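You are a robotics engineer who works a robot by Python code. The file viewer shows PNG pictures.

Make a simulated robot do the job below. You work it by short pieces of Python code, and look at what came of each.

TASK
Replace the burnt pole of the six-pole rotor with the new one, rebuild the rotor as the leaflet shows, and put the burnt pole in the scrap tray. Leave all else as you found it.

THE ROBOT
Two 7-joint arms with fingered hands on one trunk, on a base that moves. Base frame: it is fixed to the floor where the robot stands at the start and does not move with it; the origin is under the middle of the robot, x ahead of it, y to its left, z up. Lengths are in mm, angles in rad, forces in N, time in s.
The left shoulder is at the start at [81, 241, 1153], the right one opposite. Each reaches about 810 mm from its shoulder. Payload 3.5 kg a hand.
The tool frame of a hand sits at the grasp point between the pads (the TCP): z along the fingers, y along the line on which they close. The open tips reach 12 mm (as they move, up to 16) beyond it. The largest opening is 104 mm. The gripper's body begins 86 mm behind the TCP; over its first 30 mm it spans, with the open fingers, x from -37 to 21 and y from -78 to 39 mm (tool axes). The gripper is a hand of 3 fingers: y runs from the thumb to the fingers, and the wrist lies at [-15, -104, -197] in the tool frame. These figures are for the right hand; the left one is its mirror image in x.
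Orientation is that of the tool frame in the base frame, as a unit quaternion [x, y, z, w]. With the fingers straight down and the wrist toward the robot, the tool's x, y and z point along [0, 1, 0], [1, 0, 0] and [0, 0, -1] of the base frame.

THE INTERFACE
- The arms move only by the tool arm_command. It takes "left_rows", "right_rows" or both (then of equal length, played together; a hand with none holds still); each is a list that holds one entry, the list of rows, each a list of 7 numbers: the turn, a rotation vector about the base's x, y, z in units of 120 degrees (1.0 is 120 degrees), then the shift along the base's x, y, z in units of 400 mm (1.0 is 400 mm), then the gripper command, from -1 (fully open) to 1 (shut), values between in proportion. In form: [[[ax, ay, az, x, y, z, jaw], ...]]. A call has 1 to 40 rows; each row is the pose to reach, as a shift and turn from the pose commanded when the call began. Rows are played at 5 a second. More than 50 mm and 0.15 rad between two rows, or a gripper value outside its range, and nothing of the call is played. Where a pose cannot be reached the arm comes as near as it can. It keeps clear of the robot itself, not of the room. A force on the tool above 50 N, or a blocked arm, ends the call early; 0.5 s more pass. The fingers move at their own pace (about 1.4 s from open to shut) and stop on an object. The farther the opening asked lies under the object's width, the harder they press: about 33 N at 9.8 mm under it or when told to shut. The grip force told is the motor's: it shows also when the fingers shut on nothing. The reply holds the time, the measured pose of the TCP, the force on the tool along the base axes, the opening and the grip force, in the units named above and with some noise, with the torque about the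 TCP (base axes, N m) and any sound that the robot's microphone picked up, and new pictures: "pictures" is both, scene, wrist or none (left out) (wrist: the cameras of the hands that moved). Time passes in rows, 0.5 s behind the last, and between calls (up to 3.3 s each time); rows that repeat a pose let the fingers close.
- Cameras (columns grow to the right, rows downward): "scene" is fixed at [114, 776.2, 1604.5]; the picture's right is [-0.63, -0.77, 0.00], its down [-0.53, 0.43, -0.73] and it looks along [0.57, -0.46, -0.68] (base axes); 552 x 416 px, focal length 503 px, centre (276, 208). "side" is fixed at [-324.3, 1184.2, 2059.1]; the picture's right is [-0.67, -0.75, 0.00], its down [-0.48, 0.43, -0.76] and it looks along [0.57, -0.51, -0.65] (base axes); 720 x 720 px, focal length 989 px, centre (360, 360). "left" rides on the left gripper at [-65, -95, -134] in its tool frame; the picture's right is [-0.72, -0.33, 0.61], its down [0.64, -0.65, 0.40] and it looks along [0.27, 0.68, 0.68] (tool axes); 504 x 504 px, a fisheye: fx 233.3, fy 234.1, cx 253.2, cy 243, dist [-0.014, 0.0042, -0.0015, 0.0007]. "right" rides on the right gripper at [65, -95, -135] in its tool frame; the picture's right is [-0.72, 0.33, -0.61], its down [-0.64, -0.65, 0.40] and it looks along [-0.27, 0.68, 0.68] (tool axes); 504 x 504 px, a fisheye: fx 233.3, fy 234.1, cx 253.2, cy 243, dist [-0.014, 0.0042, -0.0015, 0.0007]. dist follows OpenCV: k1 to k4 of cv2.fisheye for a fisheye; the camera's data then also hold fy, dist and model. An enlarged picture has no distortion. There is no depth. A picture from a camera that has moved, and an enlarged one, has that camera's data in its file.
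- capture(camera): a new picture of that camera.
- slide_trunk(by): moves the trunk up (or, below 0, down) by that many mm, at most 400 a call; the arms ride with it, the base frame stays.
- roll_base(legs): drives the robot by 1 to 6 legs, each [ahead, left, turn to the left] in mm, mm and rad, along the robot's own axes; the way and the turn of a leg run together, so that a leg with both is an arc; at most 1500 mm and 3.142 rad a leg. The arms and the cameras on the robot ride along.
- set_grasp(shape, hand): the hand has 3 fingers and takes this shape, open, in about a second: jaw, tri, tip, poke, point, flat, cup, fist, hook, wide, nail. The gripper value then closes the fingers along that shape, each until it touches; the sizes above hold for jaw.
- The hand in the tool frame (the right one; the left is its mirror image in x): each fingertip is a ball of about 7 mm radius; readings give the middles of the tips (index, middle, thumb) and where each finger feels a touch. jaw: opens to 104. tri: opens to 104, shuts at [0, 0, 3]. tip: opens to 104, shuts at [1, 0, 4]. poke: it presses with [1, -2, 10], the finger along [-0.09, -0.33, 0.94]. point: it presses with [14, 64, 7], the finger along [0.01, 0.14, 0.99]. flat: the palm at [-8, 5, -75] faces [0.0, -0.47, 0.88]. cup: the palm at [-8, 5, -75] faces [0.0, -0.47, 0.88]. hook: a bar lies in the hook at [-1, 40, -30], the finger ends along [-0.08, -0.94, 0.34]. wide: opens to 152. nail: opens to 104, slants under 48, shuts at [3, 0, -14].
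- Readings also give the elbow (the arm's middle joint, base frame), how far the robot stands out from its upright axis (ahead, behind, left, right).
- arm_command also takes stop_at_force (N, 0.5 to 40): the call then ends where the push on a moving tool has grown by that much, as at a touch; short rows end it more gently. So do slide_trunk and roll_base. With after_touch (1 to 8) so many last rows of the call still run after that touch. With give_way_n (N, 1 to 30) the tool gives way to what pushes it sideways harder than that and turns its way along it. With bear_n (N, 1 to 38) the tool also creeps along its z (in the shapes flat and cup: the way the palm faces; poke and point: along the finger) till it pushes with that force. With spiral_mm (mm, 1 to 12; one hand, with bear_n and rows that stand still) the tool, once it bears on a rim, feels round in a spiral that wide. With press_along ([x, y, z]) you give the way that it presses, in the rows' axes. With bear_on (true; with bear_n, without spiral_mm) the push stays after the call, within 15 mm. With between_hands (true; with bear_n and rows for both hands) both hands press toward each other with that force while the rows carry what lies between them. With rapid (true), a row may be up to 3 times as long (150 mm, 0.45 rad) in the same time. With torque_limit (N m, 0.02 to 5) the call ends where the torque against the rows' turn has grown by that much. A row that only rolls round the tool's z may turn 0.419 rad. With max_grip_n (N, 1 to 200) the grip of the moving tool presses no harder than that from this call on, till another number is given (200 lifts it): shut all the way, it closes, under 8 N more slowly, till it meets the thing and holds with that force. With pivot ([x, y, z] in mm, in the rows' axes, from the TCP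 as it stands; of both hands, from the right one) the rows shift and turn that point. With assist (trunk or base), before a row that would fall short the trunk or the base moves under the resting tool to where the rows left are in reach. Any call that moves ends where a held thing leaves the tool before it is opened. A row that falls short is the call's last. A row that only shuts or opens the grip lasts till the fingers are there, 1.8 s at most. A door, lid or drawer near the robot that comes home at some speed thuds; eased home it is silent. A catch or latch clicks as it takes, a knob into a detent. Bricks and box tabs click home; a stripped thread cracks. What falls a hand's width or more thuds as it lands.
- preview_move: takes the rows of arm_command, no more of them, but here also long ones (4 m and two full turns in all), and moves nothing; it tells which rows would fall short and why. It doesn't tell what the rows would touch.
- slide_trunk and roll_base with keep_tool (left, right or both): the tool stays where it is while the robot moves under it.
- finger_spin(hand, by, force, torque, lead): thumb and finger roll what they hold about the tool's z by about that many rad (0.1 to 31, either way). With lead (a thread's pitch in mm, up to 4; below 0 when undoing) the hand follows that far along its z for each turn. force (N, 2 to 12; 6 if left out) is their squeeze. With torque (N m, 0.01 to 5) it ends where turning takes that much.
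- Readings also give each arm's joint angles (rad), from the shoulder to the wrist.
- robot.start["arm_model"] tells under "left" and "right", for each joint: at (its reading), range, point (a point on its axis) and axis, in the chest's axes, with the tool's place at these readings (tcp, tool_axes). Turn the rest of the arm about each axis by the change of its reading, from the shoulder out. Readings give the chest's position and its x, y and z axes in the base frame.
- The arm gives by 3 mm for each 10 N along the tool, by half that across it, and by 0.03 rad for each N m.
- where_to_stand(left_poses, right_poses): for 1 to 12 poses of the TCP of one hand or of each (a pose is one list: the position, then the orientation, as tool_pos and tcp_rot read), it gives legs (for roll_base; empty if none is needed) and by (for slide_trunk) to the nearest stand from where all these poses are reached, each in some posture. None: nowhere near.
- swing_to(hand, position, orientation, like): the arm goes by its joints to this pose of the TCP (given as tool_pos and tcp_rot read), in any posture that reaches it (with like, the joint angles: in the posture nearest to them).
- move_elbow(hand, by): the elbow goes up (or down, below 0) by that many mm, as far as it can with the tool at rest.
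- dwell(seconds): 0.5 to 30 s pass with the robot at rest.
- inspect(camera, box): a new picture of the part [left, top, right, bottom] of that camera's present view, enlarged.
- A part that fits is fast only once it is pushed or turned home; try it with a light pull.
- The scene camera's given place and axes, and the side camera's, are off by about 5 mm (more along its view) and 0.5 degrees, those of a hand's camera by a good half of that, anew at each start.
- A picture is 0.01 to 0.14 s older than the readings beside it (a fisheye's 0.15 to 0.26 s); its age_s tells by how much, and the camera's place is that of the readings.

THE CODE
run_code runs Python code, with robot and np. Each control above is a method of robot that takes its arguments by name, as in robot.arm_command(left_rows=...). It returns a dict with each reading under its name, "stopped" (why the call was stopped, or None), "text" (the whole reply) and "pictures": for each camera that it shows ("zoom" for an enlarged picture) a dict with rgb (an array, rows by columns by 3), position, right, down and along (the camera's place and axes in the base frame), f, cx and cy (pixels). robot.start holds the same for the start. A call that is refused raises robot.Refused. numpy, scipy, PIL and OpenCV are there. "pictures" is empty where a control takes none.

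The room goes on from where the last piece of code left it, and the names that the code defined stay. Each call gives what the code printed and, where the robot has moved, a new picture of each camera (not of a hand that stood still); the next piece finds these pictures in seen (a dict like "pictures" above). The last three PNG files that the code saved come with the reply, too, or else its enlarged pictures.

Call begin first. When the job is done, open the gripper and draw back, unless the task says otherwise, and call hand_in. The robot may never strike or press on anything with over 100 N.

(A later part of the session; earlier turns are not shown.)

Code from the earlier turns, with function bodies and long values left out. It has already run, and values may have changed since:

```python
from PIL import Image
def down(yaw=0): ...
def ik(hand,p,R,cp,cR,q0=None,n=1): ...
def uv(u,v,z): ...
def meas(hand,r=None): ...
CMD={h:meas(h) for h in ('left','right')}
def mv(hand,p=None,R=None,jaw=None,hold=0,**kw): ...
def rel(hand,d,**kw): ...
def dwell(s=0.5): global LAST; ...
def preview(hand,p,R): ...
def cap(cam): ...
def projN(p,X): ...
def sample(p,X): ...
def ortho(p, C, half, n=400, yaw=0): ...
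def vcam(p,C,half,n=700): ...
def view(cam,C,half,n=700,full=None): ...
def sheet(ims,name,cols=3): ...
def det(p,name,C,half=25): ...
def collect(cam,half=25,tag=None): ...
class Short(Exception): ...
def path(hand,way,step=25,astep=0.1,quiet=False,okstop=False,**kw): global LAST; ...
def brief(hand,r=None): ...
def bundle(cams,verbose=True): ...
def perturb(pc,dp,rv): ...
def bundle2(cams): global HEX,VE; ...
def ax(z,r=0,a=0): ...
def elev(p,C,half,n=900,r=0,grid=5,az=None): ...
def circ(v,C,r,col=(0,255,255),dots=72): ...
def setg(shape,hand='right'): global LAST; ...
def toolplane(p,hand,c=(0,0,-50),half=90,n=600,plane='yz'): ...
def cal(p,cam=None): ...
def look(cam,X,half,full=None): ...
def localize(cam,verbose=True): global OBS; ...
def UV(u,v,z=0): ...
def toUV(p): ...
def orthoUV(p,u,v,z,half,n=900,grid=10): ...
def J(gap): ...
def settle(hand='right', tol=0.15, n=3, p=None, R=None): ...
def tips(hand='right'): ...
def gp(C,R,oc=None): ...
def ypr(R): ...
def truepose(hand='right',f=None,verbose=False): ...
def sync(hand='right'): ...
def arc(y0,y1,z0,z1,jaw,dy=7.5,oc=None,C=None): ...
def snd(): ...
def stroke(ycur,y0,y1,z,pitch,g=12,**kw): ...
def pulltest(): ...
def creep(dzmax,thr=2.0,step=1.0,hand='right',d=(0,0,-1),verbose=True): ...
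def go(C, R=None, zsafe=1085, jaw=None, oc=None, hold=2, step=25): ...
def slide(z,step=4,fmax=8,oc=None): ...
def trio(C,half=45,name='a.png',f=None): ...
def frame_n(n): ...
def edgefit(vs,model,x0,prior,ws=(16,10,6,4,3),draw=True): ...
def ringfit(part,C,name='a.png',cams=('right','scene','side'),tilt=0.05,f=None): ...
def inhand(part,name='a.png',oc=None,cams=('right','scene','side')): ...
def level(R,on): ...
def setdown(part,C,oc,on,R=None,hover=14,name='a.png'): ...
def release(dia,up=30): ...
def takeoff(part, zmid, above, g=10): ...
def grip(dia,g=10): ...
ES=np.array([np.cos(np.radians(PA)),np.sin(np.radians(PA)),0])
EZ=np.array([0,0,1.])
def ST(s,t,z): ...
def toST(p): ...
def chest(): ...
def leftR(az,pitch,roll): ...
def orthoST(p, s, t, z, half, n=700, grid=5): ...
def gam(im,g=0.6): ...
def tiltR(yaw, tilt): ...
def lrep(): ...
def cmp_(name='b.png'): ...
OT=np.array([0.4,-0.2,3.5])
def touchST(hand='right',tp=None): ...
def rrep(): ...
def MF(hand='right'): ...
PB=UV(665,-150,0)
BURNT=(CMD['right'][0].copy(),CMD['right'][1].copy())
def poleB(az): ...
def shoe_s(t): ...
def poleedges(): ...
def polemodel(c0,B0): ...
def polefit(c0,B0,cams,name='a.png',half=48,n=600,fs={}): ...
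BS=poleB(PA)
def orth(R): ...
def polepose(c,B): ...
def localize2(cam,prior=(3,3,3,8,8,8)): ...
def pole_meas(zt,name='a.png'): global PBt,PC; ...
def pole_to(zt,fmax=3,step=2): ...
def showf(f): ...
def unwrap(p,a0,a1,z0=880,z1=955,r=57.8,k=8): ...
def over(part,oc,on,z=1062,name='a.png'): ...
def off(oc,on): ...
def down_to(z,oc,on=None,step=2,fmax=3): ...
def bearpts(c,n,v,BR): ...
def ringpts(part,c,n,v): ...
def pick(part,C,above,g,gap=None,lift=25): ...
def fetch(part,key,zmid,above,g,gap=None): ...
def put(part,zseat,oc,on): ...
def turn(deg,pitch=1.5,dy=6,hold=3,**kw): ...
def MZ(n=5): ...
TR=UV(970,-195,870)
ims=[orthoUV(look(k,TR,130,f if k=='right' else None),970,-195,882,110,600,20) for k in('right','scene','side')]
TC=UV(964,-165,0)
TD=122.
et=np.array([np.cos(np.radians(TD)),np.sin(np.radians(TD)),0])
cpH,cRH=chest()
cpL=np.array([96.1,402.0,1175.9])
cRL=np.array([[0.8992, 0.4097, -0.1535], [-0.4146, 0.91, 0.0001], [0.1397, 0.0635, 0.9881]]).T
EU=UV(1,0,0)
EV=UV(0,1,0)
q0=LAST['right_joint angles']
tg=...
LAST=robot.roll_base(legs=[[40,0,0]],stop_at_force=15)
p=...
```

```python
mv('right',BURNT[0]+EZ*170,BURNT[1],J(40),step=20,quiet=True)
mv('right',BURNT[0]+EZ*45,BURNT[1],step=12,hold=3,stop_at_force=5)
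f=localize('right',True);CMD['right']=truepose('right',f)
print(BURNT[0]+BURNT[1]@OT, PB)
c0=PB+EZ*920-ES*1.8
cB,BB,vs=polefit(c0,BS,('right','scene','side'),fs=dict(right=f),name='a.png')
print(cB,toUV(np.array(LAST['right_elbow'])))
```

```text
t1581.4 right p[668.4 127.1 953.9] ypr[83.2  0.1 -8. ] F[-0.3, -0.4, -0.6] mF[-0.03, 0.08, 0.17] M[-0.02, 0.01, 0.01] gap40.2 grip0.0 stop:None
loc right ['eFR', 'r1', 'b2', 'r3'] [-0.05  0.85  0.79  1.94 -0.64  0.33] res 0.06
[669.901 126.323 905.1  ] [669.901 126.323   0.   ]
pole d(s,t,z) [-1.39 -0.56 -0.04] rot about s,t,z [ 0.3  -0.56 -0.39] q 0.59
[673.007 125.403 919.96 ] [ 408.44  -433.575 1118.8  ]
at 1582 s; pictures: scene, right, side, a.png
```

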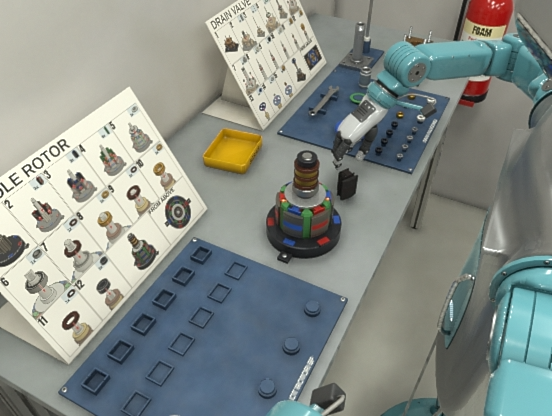

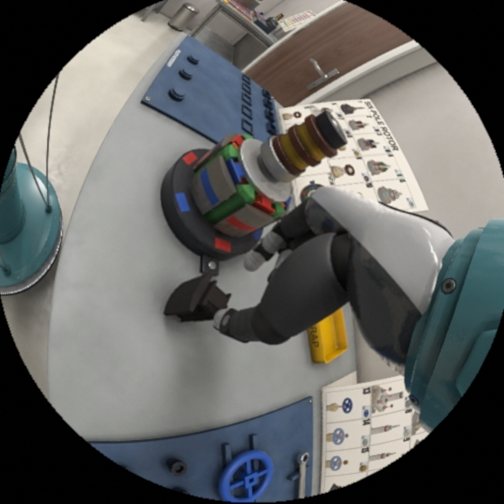

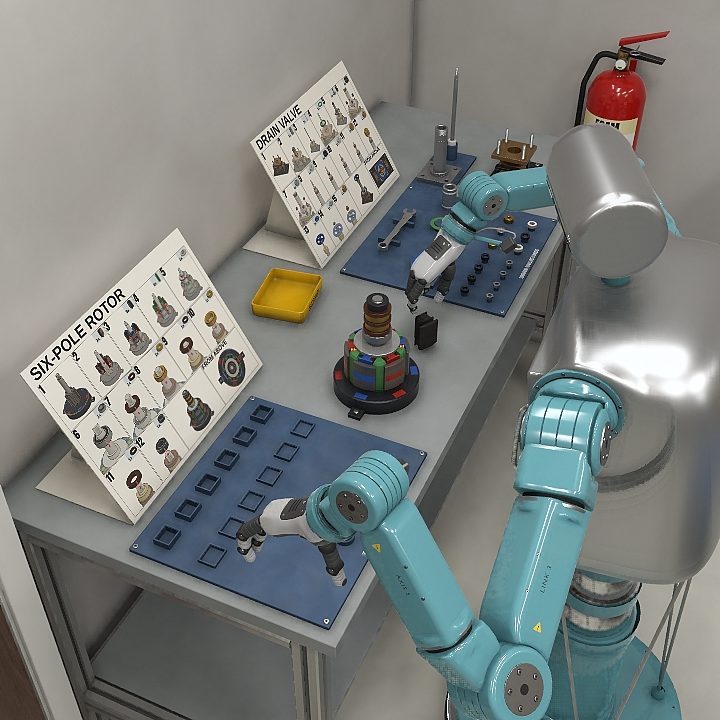

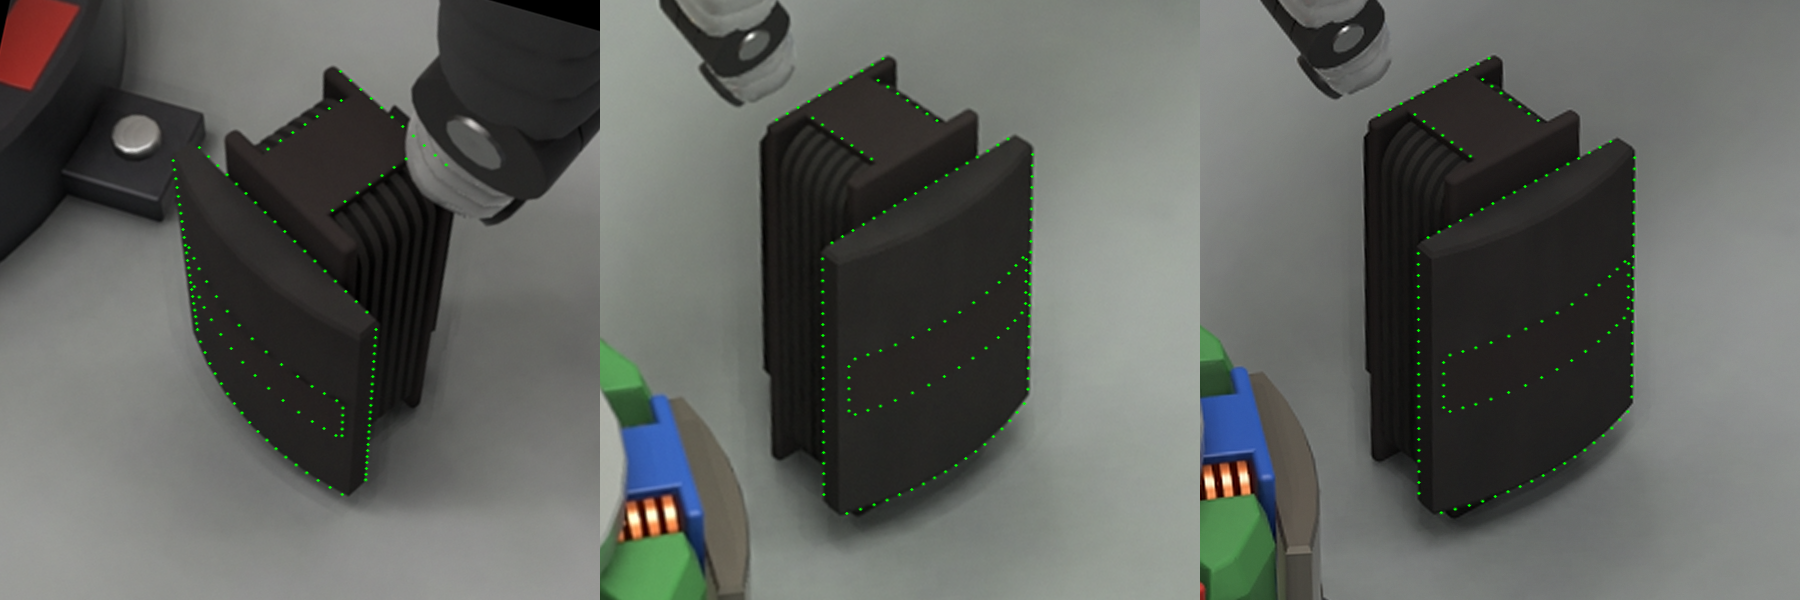

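```python
G=cB+ES*1.6-EZ*13;Rb=BURNT[1]
mv('right',G-Rb@OT+EZ*20,Rb,J(38),step=6,hold=2,quiet=True)
r=mv('right',G-Rb@OT,Rb,step=3,hold=3,stop_at_force=2.5)
if not r['stopped']:
    mv('right',jaw=J(8),hold=10,max_grip_n=17);print(LAST['right_fingertips'])
    rel('right',[0,0,12],step=2,hold=3);print(snd())
    f=localize('right',True);CMD['right']=truepose('right',f);t,R=CMD['right']
    cB2,BB2,vs=polefit(cB+EZ*11,BS,('right','scene','side'),fs=dict(right=f),name='a.png')
    PC,PBt=R.T@(cB2-t),R.T@BB2;print('pinch in pole',BB2.T@(t+R@OT-cB2))
```

```text
t1588.0 right p[669.4 125.7 911. ] ypr[83.7  0.1 -8. ] F[0.0, 0.3, 0.4] mF[-0.09, 0.49, 0.22] M[-0.02, -0.03, 0.0] gap38.6 grip0.0 stop:None
t1590.9 right p[669.7 125.8 910.9] ypr[83.6  0.  -8. ] F[1.3, 0.3, -0.3] mF[0.3, -0.08, 0.07] M[0.06, 0.02, -0.01] gap23.0 grip17.0 stop:None
    right_touch: [[1.1, 13.4, 3.7], -, [0.1, -12.9, 2.4]]
[[2.1, 18.3, 4.2], [-9.3, -3.7, -58.4], [0.2, -17.9, 2.5]]
t1592.9 right p[670.6 125.  923.6] ypr[83.7  0.  -7.9] F[-0.1, -0.2, -4.0] mF[0.0, -0.05, -3.86] M[-0.01, 0.03, -0.01] gap23.0 grip17.6 stop:None
    right_touch: [[2.5, 15.1, 4.5], -, [0.3, -12.9, 2.8]]
[]
loc right ['eFR', 'eBL', 'eFL', 'r1', 'b2', 'r3'] [ 0.98 -0.11  0.86 -0.26 -0.65 -0.17] res 0.06
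pole d(s,t,z) [1.38 1.18 0.04] rot about s,t,z [ 1.98  0.55 -2.36] q 0.58
pinch in pole [ -0.412  -0.901 -11.854]
at 1594 s; pictures: scene, right, side, a.png
```

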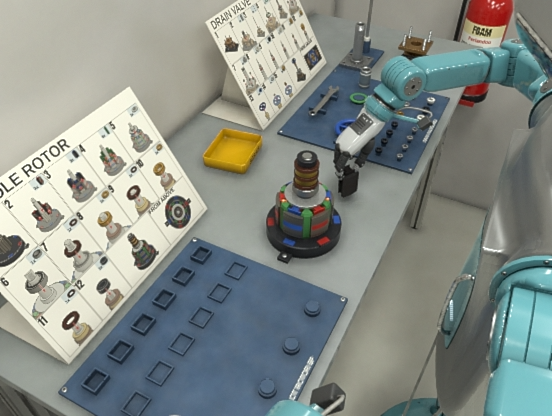

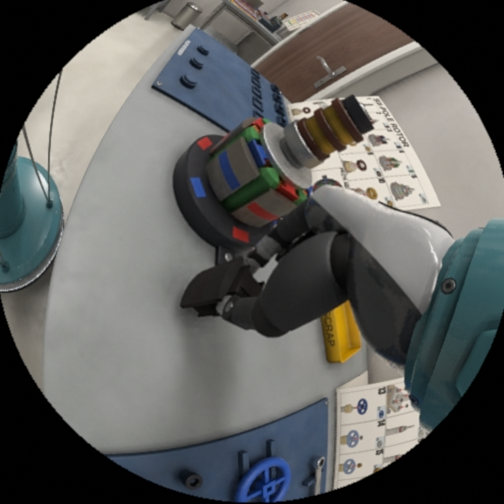

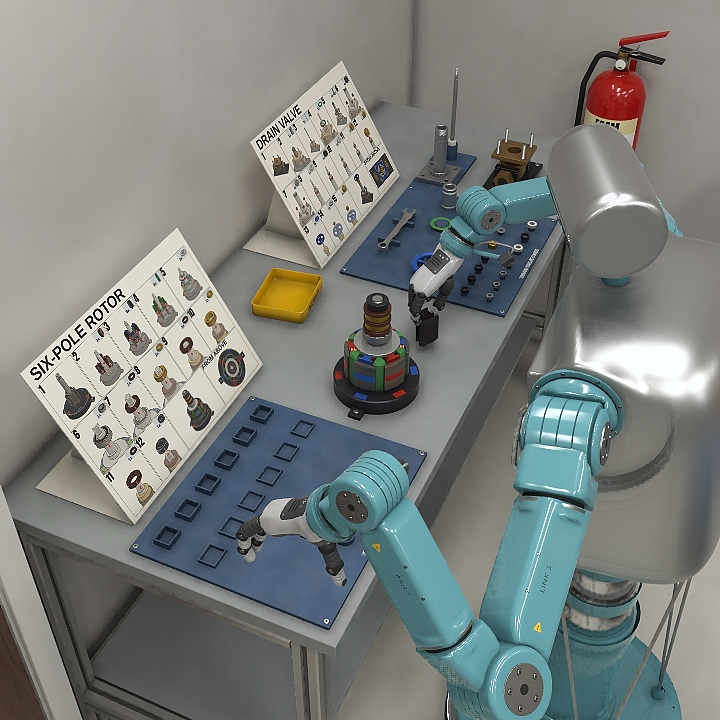

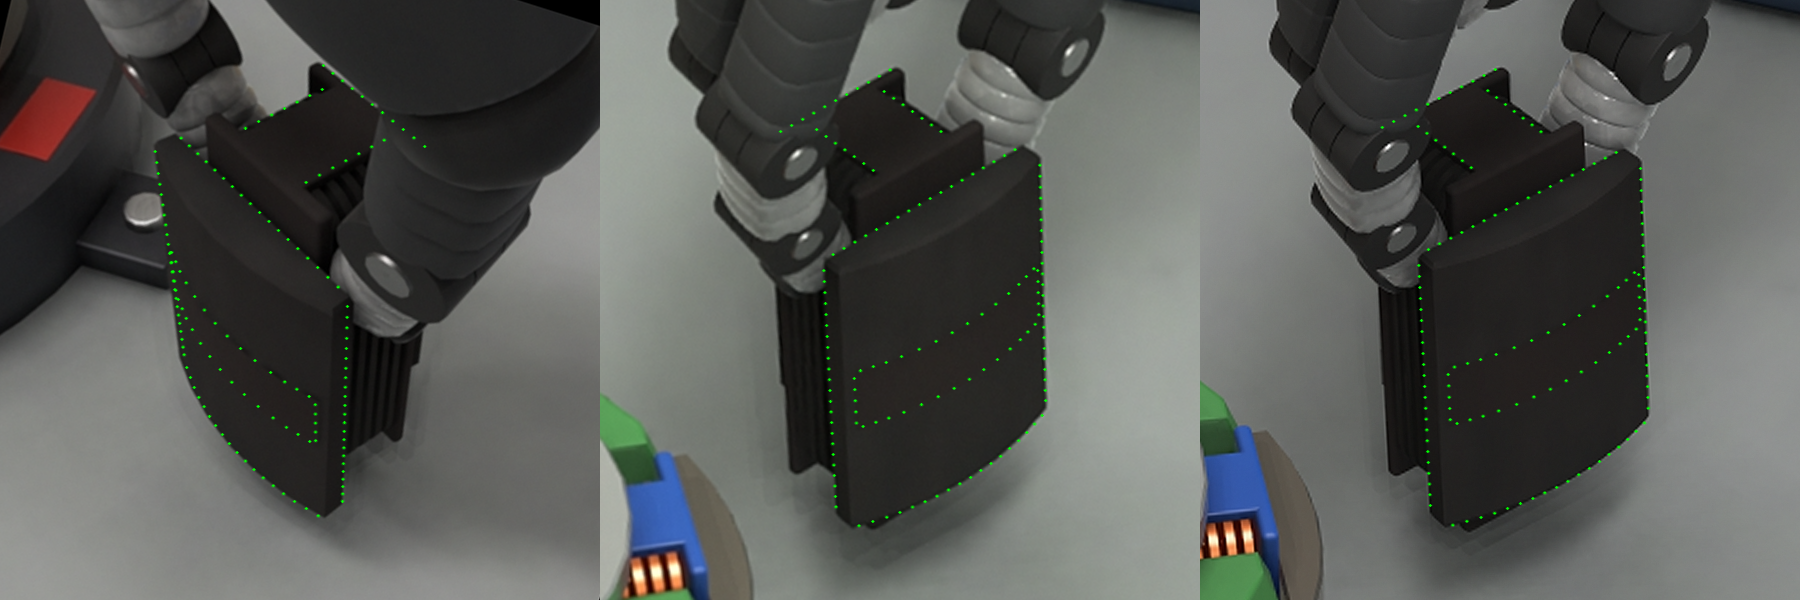

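```python
def pin(P,R,**kw): return mv('right',np.array(P)-R@OT,R,**kw)
t,R=CMD['right'];P0=t+R@OT
pin([P0[0],P0[1],962],R,step=5,quiet=True)
Rt=tiltR(TD-90+2.4,8)
pin(UV(800,-180,962),tiltR(58,8),step=8,astep=0.04,quiet=True)
pin(TC-28*et+EZ*962,Rt,step=8,astep=0.04,hold=4);print(snd())
f=localize('right',True);CMD['right']=truepose('right',f);t,R=CMD['right']
Bt=poleB(TD)
cB2,BB2,vs=polefit(t+R@PC,R@PBt,('right','scene','side'),fs=dict(right=f),name='b.png')
print('pinch',toUV(t+R@OT),'pole top',toUV(cB2),'az',np.degrees(np.arctan2(BB2[1,0],BB2[0,0])),'elbow',toUV(np.array(LAST['right_elbow'])))
TR=TC+EZ*875
ims=[orthoUV(look(k,TR,110,f if k=='right' else None),964,-165,881,90,600,20) for k in('right','scene','side')]
Image.fromarray(np.hstack(ims)).save('a.png')
```

```text
t1607.3 right p[964.5 208.7 965.6] ypr[34.6 -0.5 -7.8] F[-0.1, 1.2, -3.1] mF[0.24, -0.19, -3.42] M[0.02, 0.0, 0.03] gap22.9 grip17.2 stop:None
    right_touch: [[0.8, 12.8, 3.4], -, [1.7, -14.5, 2.5]]
[]
Traceback (most recent call last):
  File "code132", line 8, in <module>
    f=localize('right',True);CMD['right']=truepose('right',f);t,R=CMD['right']
                                                              ^^^
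TypeError: cannot unpack non-iterable NoneType object
at 1607 s; pictures: scene, right, side
```

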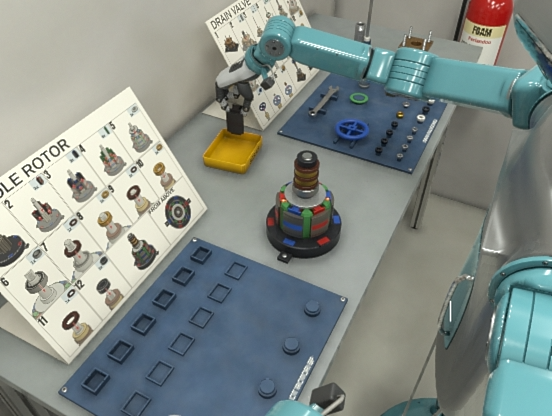

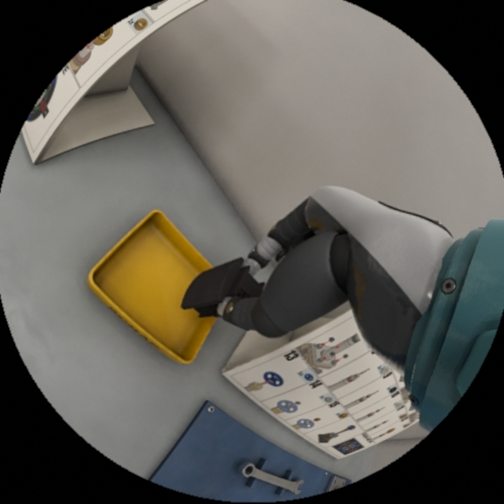

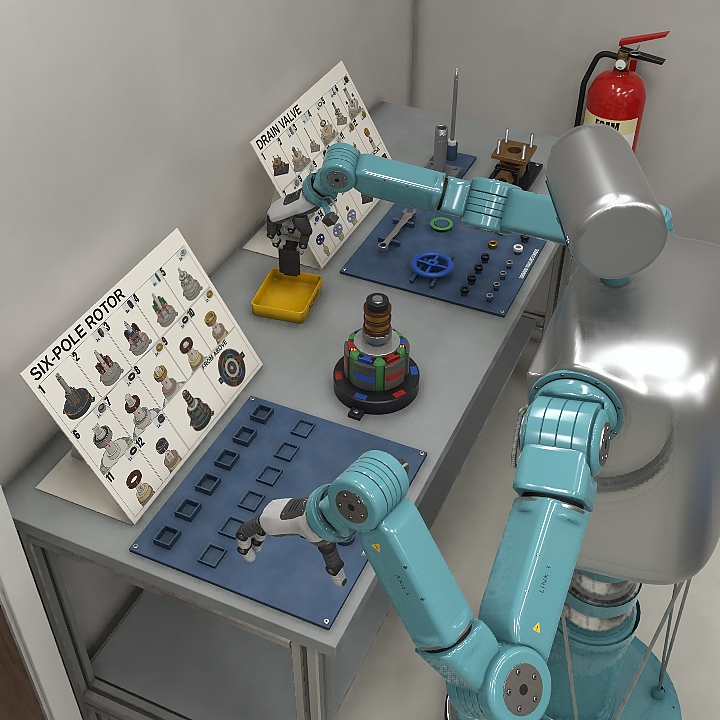

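```python
CMD['right']=(TC-28*et+EZ*962-Rt@OT,Rt);t,R=CMD['right'];print(meas('right')[0]-t)
f=cap('right')
cB2,BB2,vs=polefit(t+R@PC,R@PBt,('right','scene','side'),fs=dict(right=f),name='b.png')
print('pinch',toUV(t+R@OT),'pole top',toUV(cB2),'az',np.degrees(np.arctan2(BB2[1,0],BB2[0,0])),'elbow',toUV(np.array(LAST['right_elbow'])))
TR=TC+EZ*875
ims=[orthoUV(f,964,-165,880,90,600,20)]+[orthoUV(look(k,TR,110),964,-165,880,90,600,20) for k in('scene','side')]
Image.fromarray(np.hstack(ims)).save('a.png')
```

```text
[-0.737  1.002  0.078]
pole d(s,t,z) [-1.53 -1.68 -0.69] rot about s,t,z [-2.47 -0.37  3.55] q 0.63
pinch [ 968.192 -192.684  962.   ] pole top [ 967.952 -193.962  973.17 ] az 125.35048398007407 elbow [ 588.489 -256.61  1119.7  ]
at 1611 s; pictures: b.png, a.png
```

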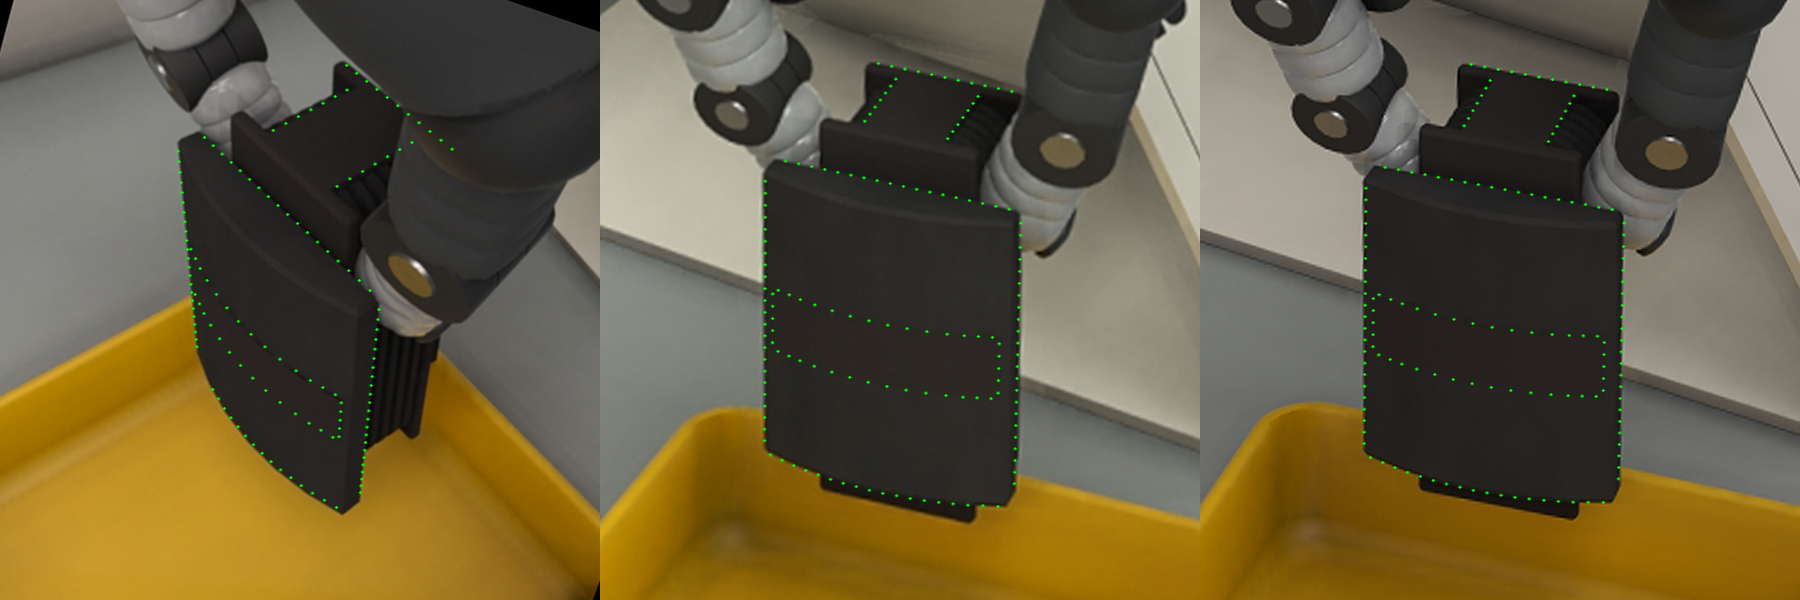

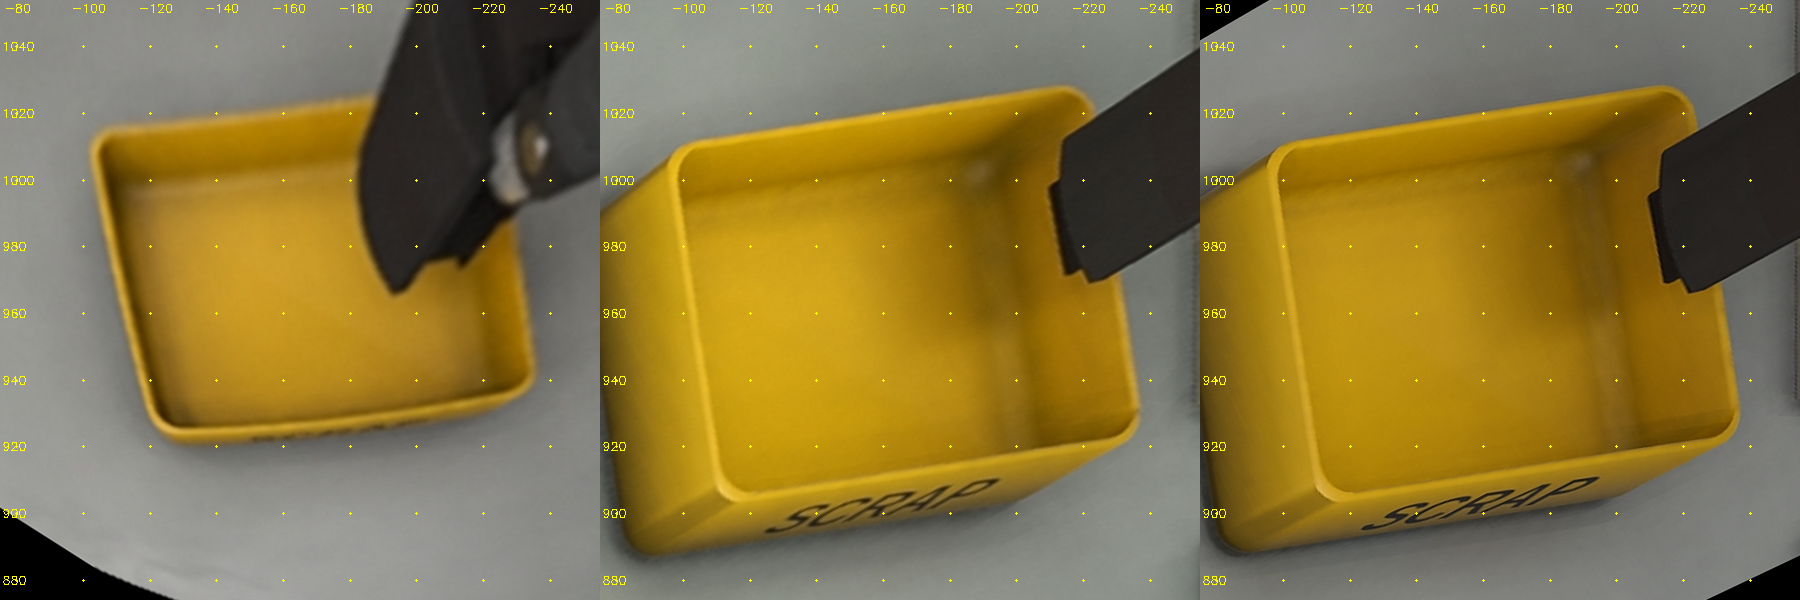

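```python
ims=[orthoUV(look('right',TR,110,f),964,-165,882,90,600,20)]+[orthoUV(look(k,TR,110),964,-165,882,90,600,20) for k in('scene',)]
Image.fromarray(np.hstack(ims)).save('a.png')
Rt=tiltR(TD-90,8)
r=pin(TC-23*et+EZ*918,Rt,step=3,hold=3,stop_at_force=2.5)
if not r['stopped']: hit=creep(12,thr=2.0)
t,R=CMD['right'];print('pinch',toUV(t+R@OT))
trio(TC+EZ*880,85,'b.png');
```

```text
t1617.2 right p[962.2 212.1 921.8] ypr[32.1 -0.3 -7.8] F[0.1, 0.2, -3.7] mF[-0.12, -0.34, -3.85] M[0.01, 0.03, 0.01] gap22.9 grip17.2 stop:None
    right_touch: [[1.1, 12.8, 3.5], -, [0.7, -13.6, 3.2]]
creep True f0 [ 0.07  0.07 -3.36] [(920.5, [-0.3, -0.2, -0.2]), (919.5, [-0.3, 0.1, -0.1]), (918.5, [0.1, -0.4, -0.2]), (917.5, [-0.3, -0.2, -0.6]), (916.5, [0.3, -0.3, -0.1]), (915.5, [0.2, -0.0, 0.2]), (914.5, [0.1, -0.2, 1.8]), (913.5, [0.5, 0.2, 2.6])] []
pinch [ 967.443 -187.741  910.   ]
at 1625 s; pictures: scene, right, side, a.png, b.png
```

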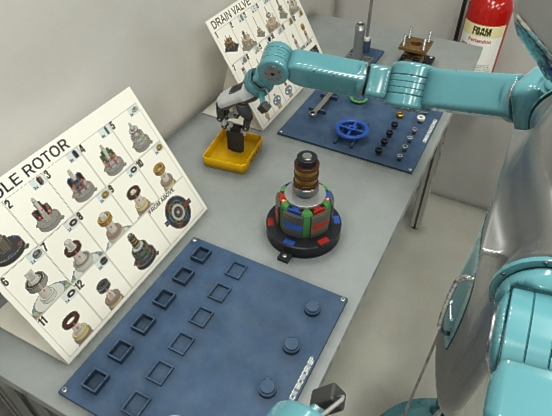

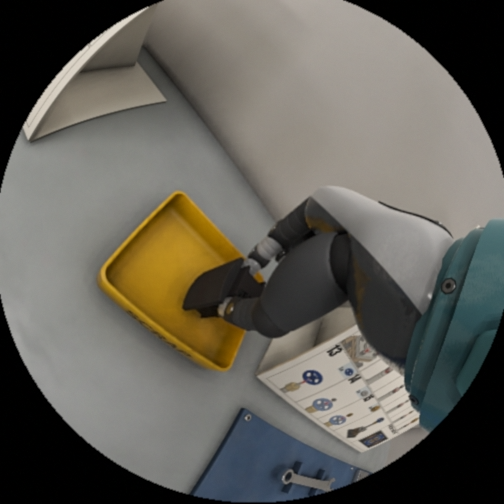

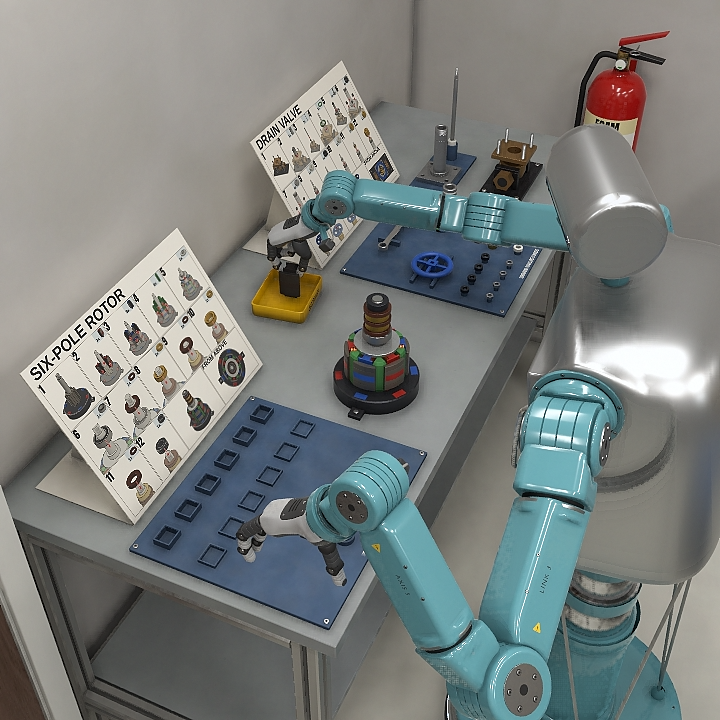

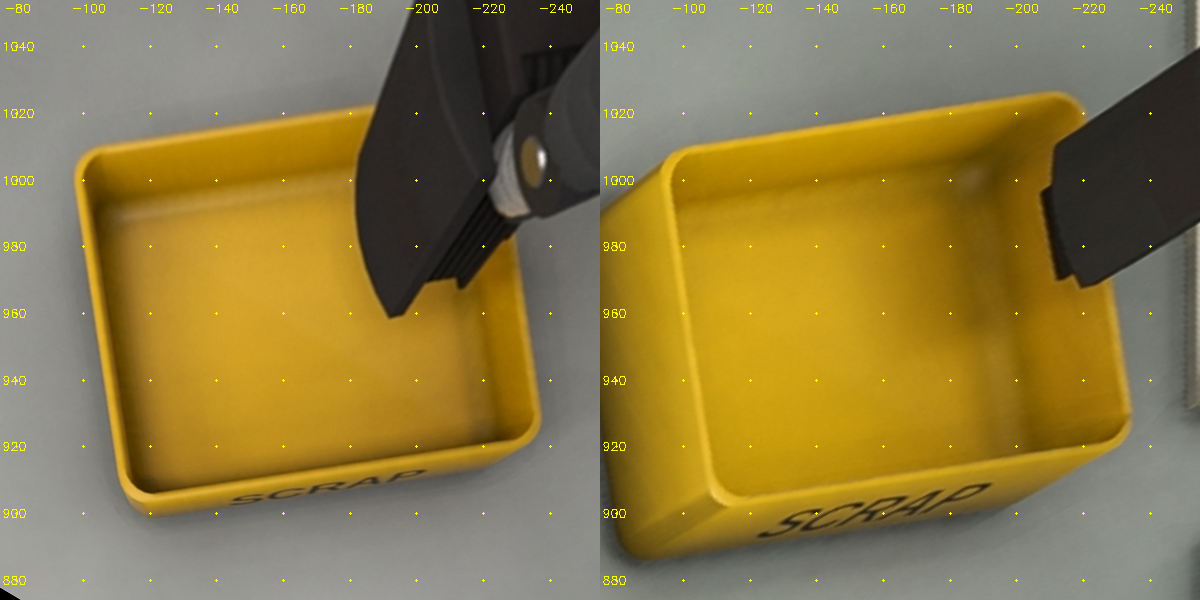

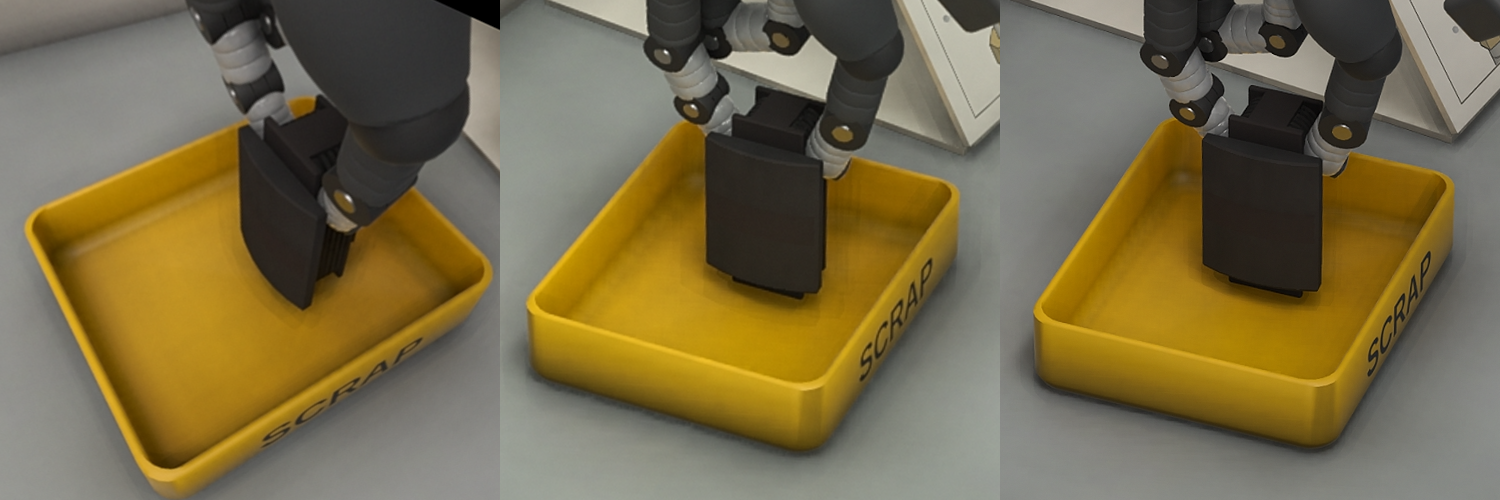

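```python
t,R=CMD['right'];Pst=t+R@OT;zf=853.3
def lay(th):
    # pinch position (forward, height) relative to the first pivot edge for a lean th
    a=np.radians(th);rot=lambda v,a:np.array([v[0]*np.cos(a)+v[1]*np.sin(a),-v[0]*np.sin(a)+v[1]*np.cos(a)])
    g=np.array([-10.5,58.]);e=np.array([7.5,8.3]);a1=np.arctan2(e[1],e[0])
    return rot(g,a) if a<=a1 else rot(e,a1)+rot(g-e,a)
def laypose(th):
    x,h=lay(th);sl=np.interp(th,[45,90],[0,17])
    return np.array([Pst[0],Pst[1],zf+h-1.2*(th<80)])+et*(x+10.5-sl),tiltR(TD-90,8+12*min(th,45)/45)
mv('right',jaw=J(8),hold=3,max_grip_n=10,quiet=True)
for th in(8,16,24,32,40):
    P,R=laypose(th);r=pin(P,R,step=2,astep=0.02,hold=2,stop_at_force=5,quiet=True);F=MF();print(th,toUV(P).round(1),np.round([F@et,F[2]],1),r['right_finger_gap'],r['stopped'],snd())
    if r['stopped']: break
trio(TC+EZ*880,85,'b.png');
```

```text
8 [ 966.2 -179.7  911. ] [-0.5  0.2] 22.5 None []
16 [ 965.  -171.5  910.7] [-0.5 -0.5] 22.5 None []
24 [ 963.8 -163.5  909.4] [-0.4 -0.4] 22.4 None []
32 [ 962.6 -155.8  906.9] [ 0.1 -1. ] 22.4 None []
40 [ 961.5 -148.5  903.3] [ 0.  -0.9] 22.4 None []
at 1637 s; pictures: scene, right, side, b.png
```

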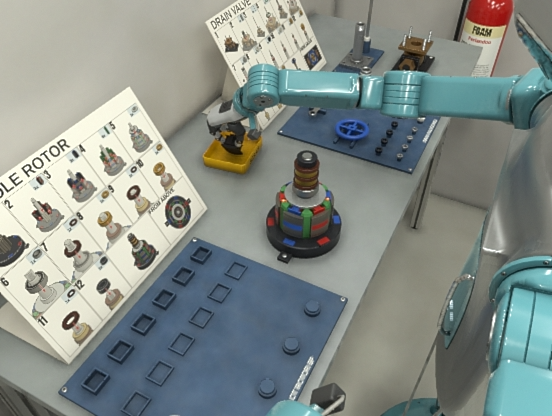

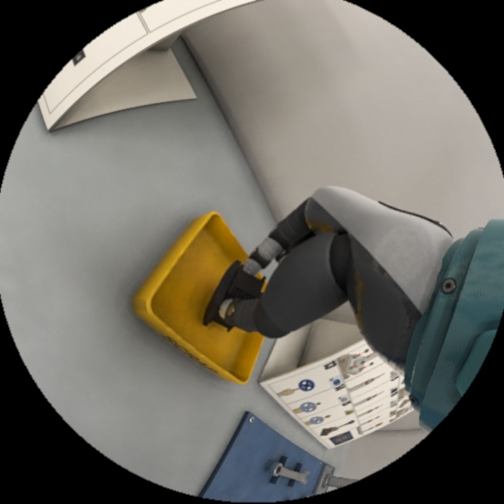

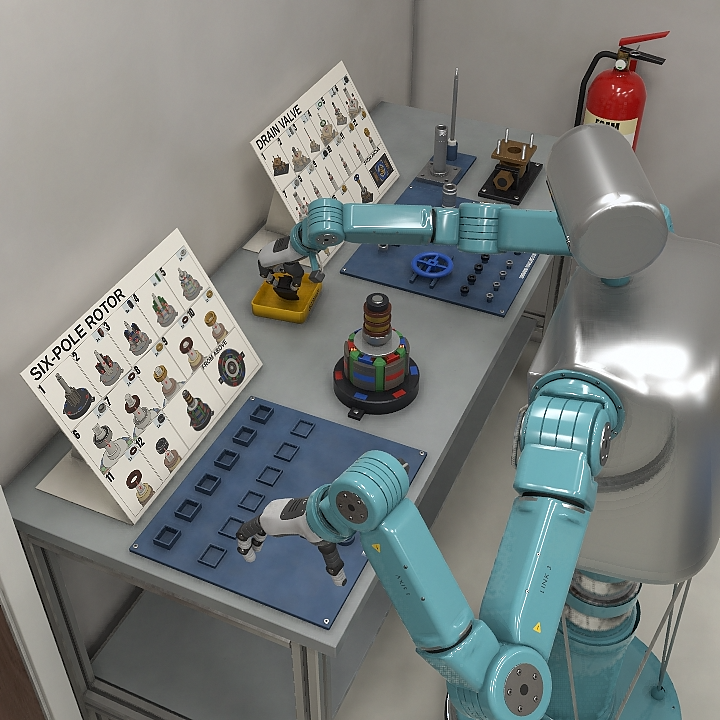

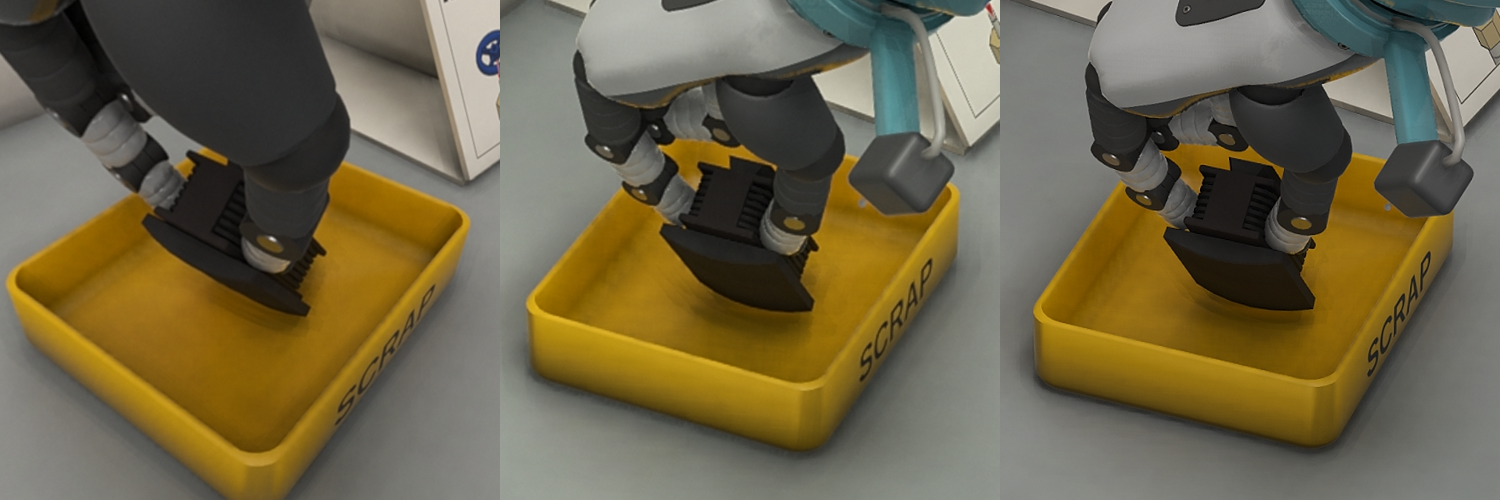

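```python
for th in(48,56,64,72,79,85,88,90):
    P,R=laypose(th);r=pin(P,R,step=2,astep=0.02,hold=2,stop_at_force=4,quiet=True);F=MF();print(th,toUV(P).round(1),np.round([F@et,F[2]],1),r['right_finger_gap'],r['stopped'],snd())
    if r['stopped'] or F[2]>1.0: break
trio(TC+EZ*870,85,'b.png');
```

```text
48 [ 960.6 -142.8  898.7] [1.4 0. ] 22.4 None []
56 [ 960.2 -139.6  894.8] [1.6 1.6] 22.4 None []
at 1642 s; pictures: scene, right, side, b.png
```

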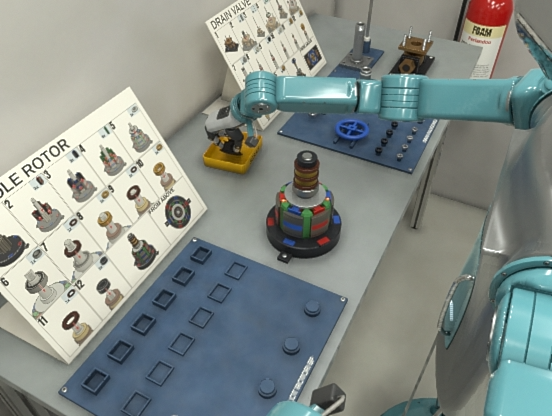

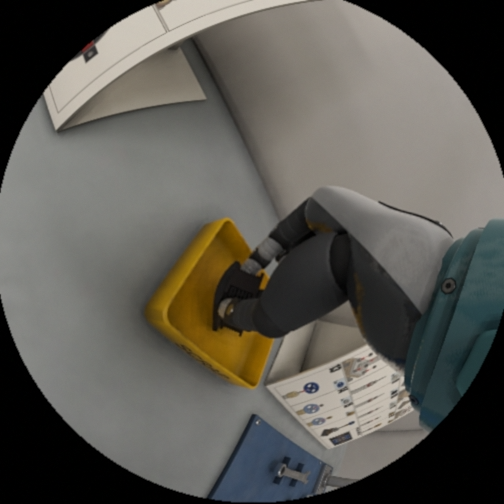

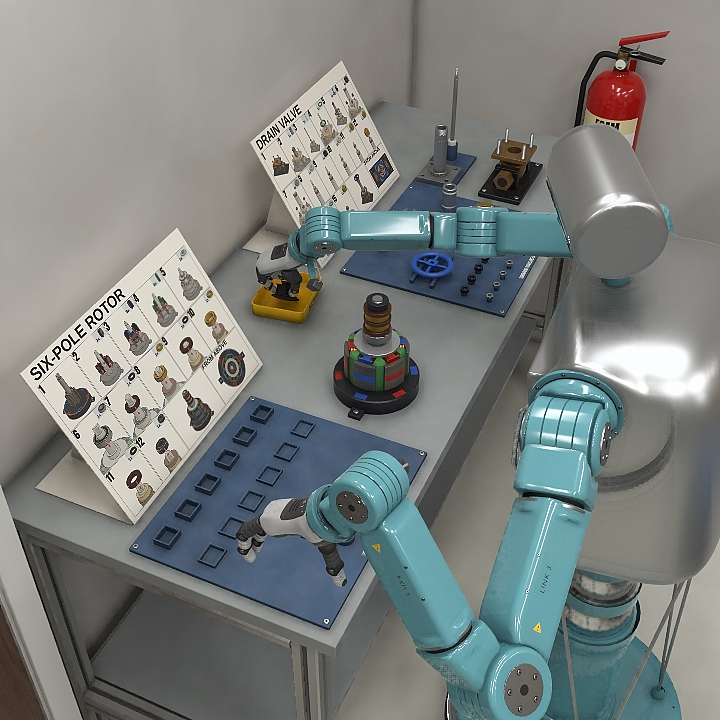

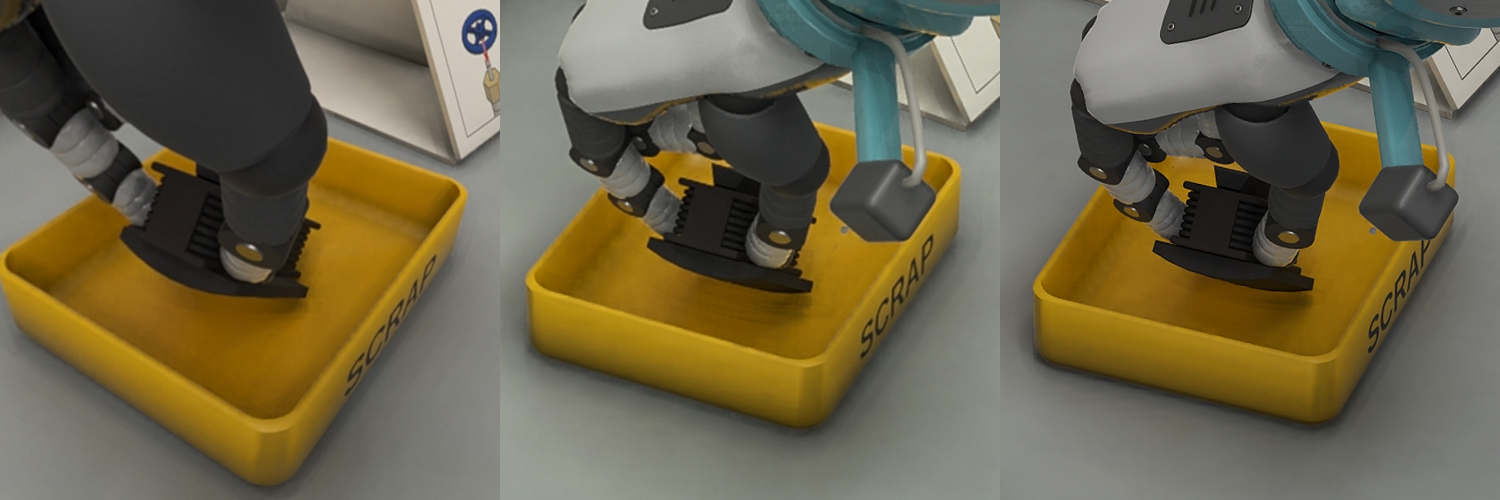

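```python
for th in(58,62,66,70,74,78,82,85,88,90):
    P,R=laypose(th);P=P+EZ*(1.7 if th<80 else 0.3);r=pin(P,R,step=2,astep=0.02,hold=2,stop_at_force=4,quiet=True);F=MF();print(th,toUV(P).round(1),np.round([F@et,F[2]],1),r['right_finger_gap'],r['stopped'],snd())
    if r['stopped'] or F[2]>(2.5 if th<80 else 0.5): break
trio(TC+EZ*880,85,'b.png');
```

```text
58 [ 960.  -138.9  895.4] [1.1 1.4] 22.4 None []
62 [ 959.9 -137.6  893. ] [1.4 2. ] 22.4 None []
66 [ 959.7 -136.5  890.5] [1.1 0.6] 22.4 None []
70 [ 959.5 -135.5  887.7] [1.1 0.8] 22.4 None []
74 [ 959.4 -134.8  884.8] [0.7 0.3] 22.4 None []
78 [ 959.3 -134.3  881.7] [1.5 0.1] 22.4 None []
82 [ 959.3 -133.9  878.3] [ 0.9 -1.1] 22.4 None []
85 [ 959.3 -133.8  875.9] [ 1.1 -0.8] 22.4 None []
88 [ 959.3 -133.9  873.3] [ 1.  -0.8] 22.7 None []
90 [ 959.3 -134.   871.6] [ 0.6 -0.7] 22.7 None []
at 1654 s; pictures: scene, right, side, b.png
```

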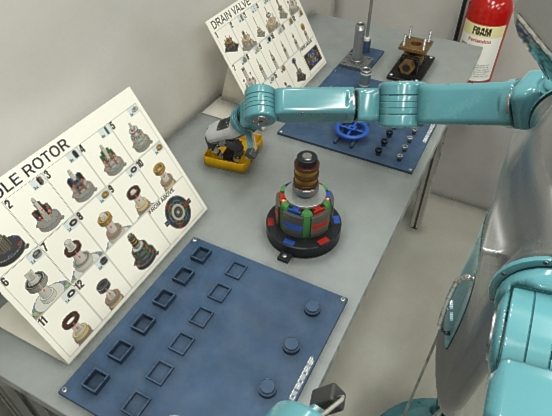

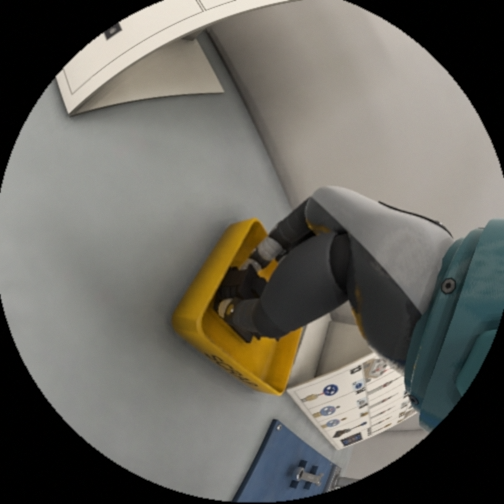

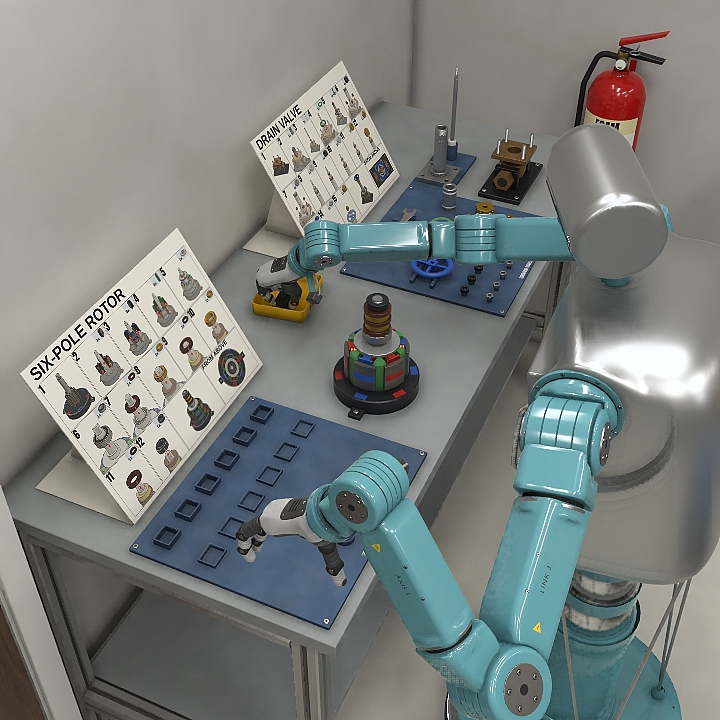

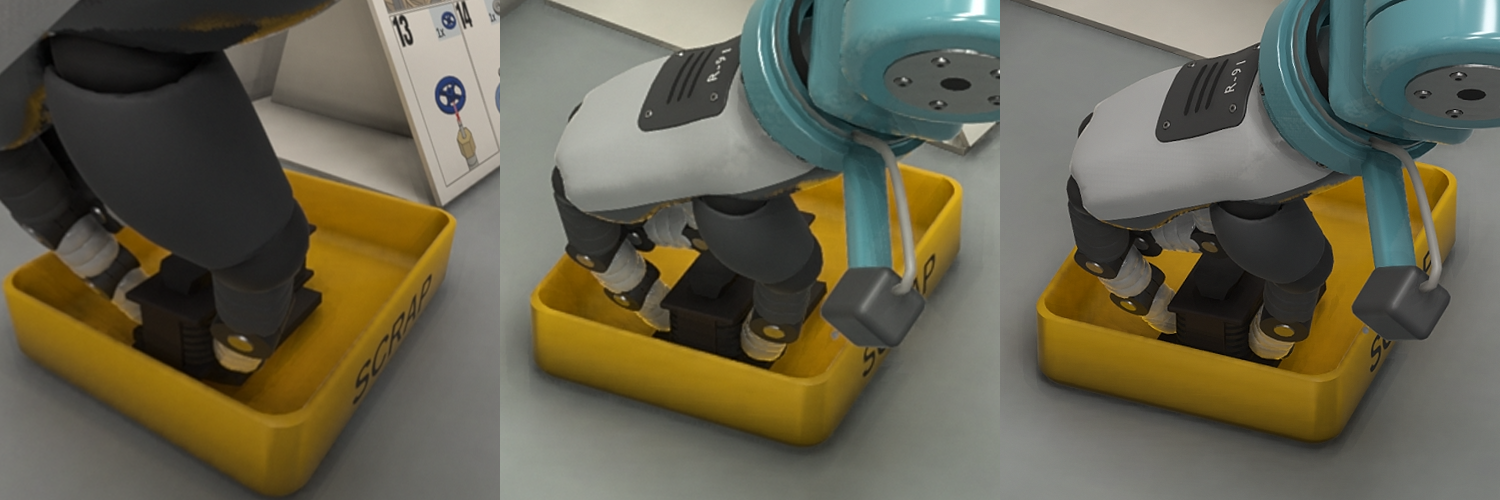

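```python
hit=creep(4,thr=1.0)
mv('right',jaw=J(37),hold=5,quiet=True);print(MF(),LAST.get('right_touch'),snd())
r=rel('right',[0,0,45],step=4,hold=2,stop_at_force=2.5)
if not r['stopped']:
    pin(TC+EZ*1000,tiltR(32,8),step=12,hold=2,quiet=True)
print(snd())
trio(TC+EZ*880,85,'b.png');
```

```text
creep True f0 [-0.74  1.06 -0.59] [(874.0, [0.3, -0.5, -0.6]), (873.0, [0.3, -0.4, 0.3]), (872.0, [0.4, -0.8, 2.2])] []
[-0.08  0.27  0.34] None []
t1664.7 right p[931.2 258.2 917. ] ypr[ 32.1  -0.1 -19.7] F[0.0, 0.0, -0.2] mF[-0.15, -0.09, 0.0] M[0.02, 0.02, 0.01] gap37.6 grip0.2 stop:None
[]
at 1668 s; pictures: scene, right, side, b.png
```

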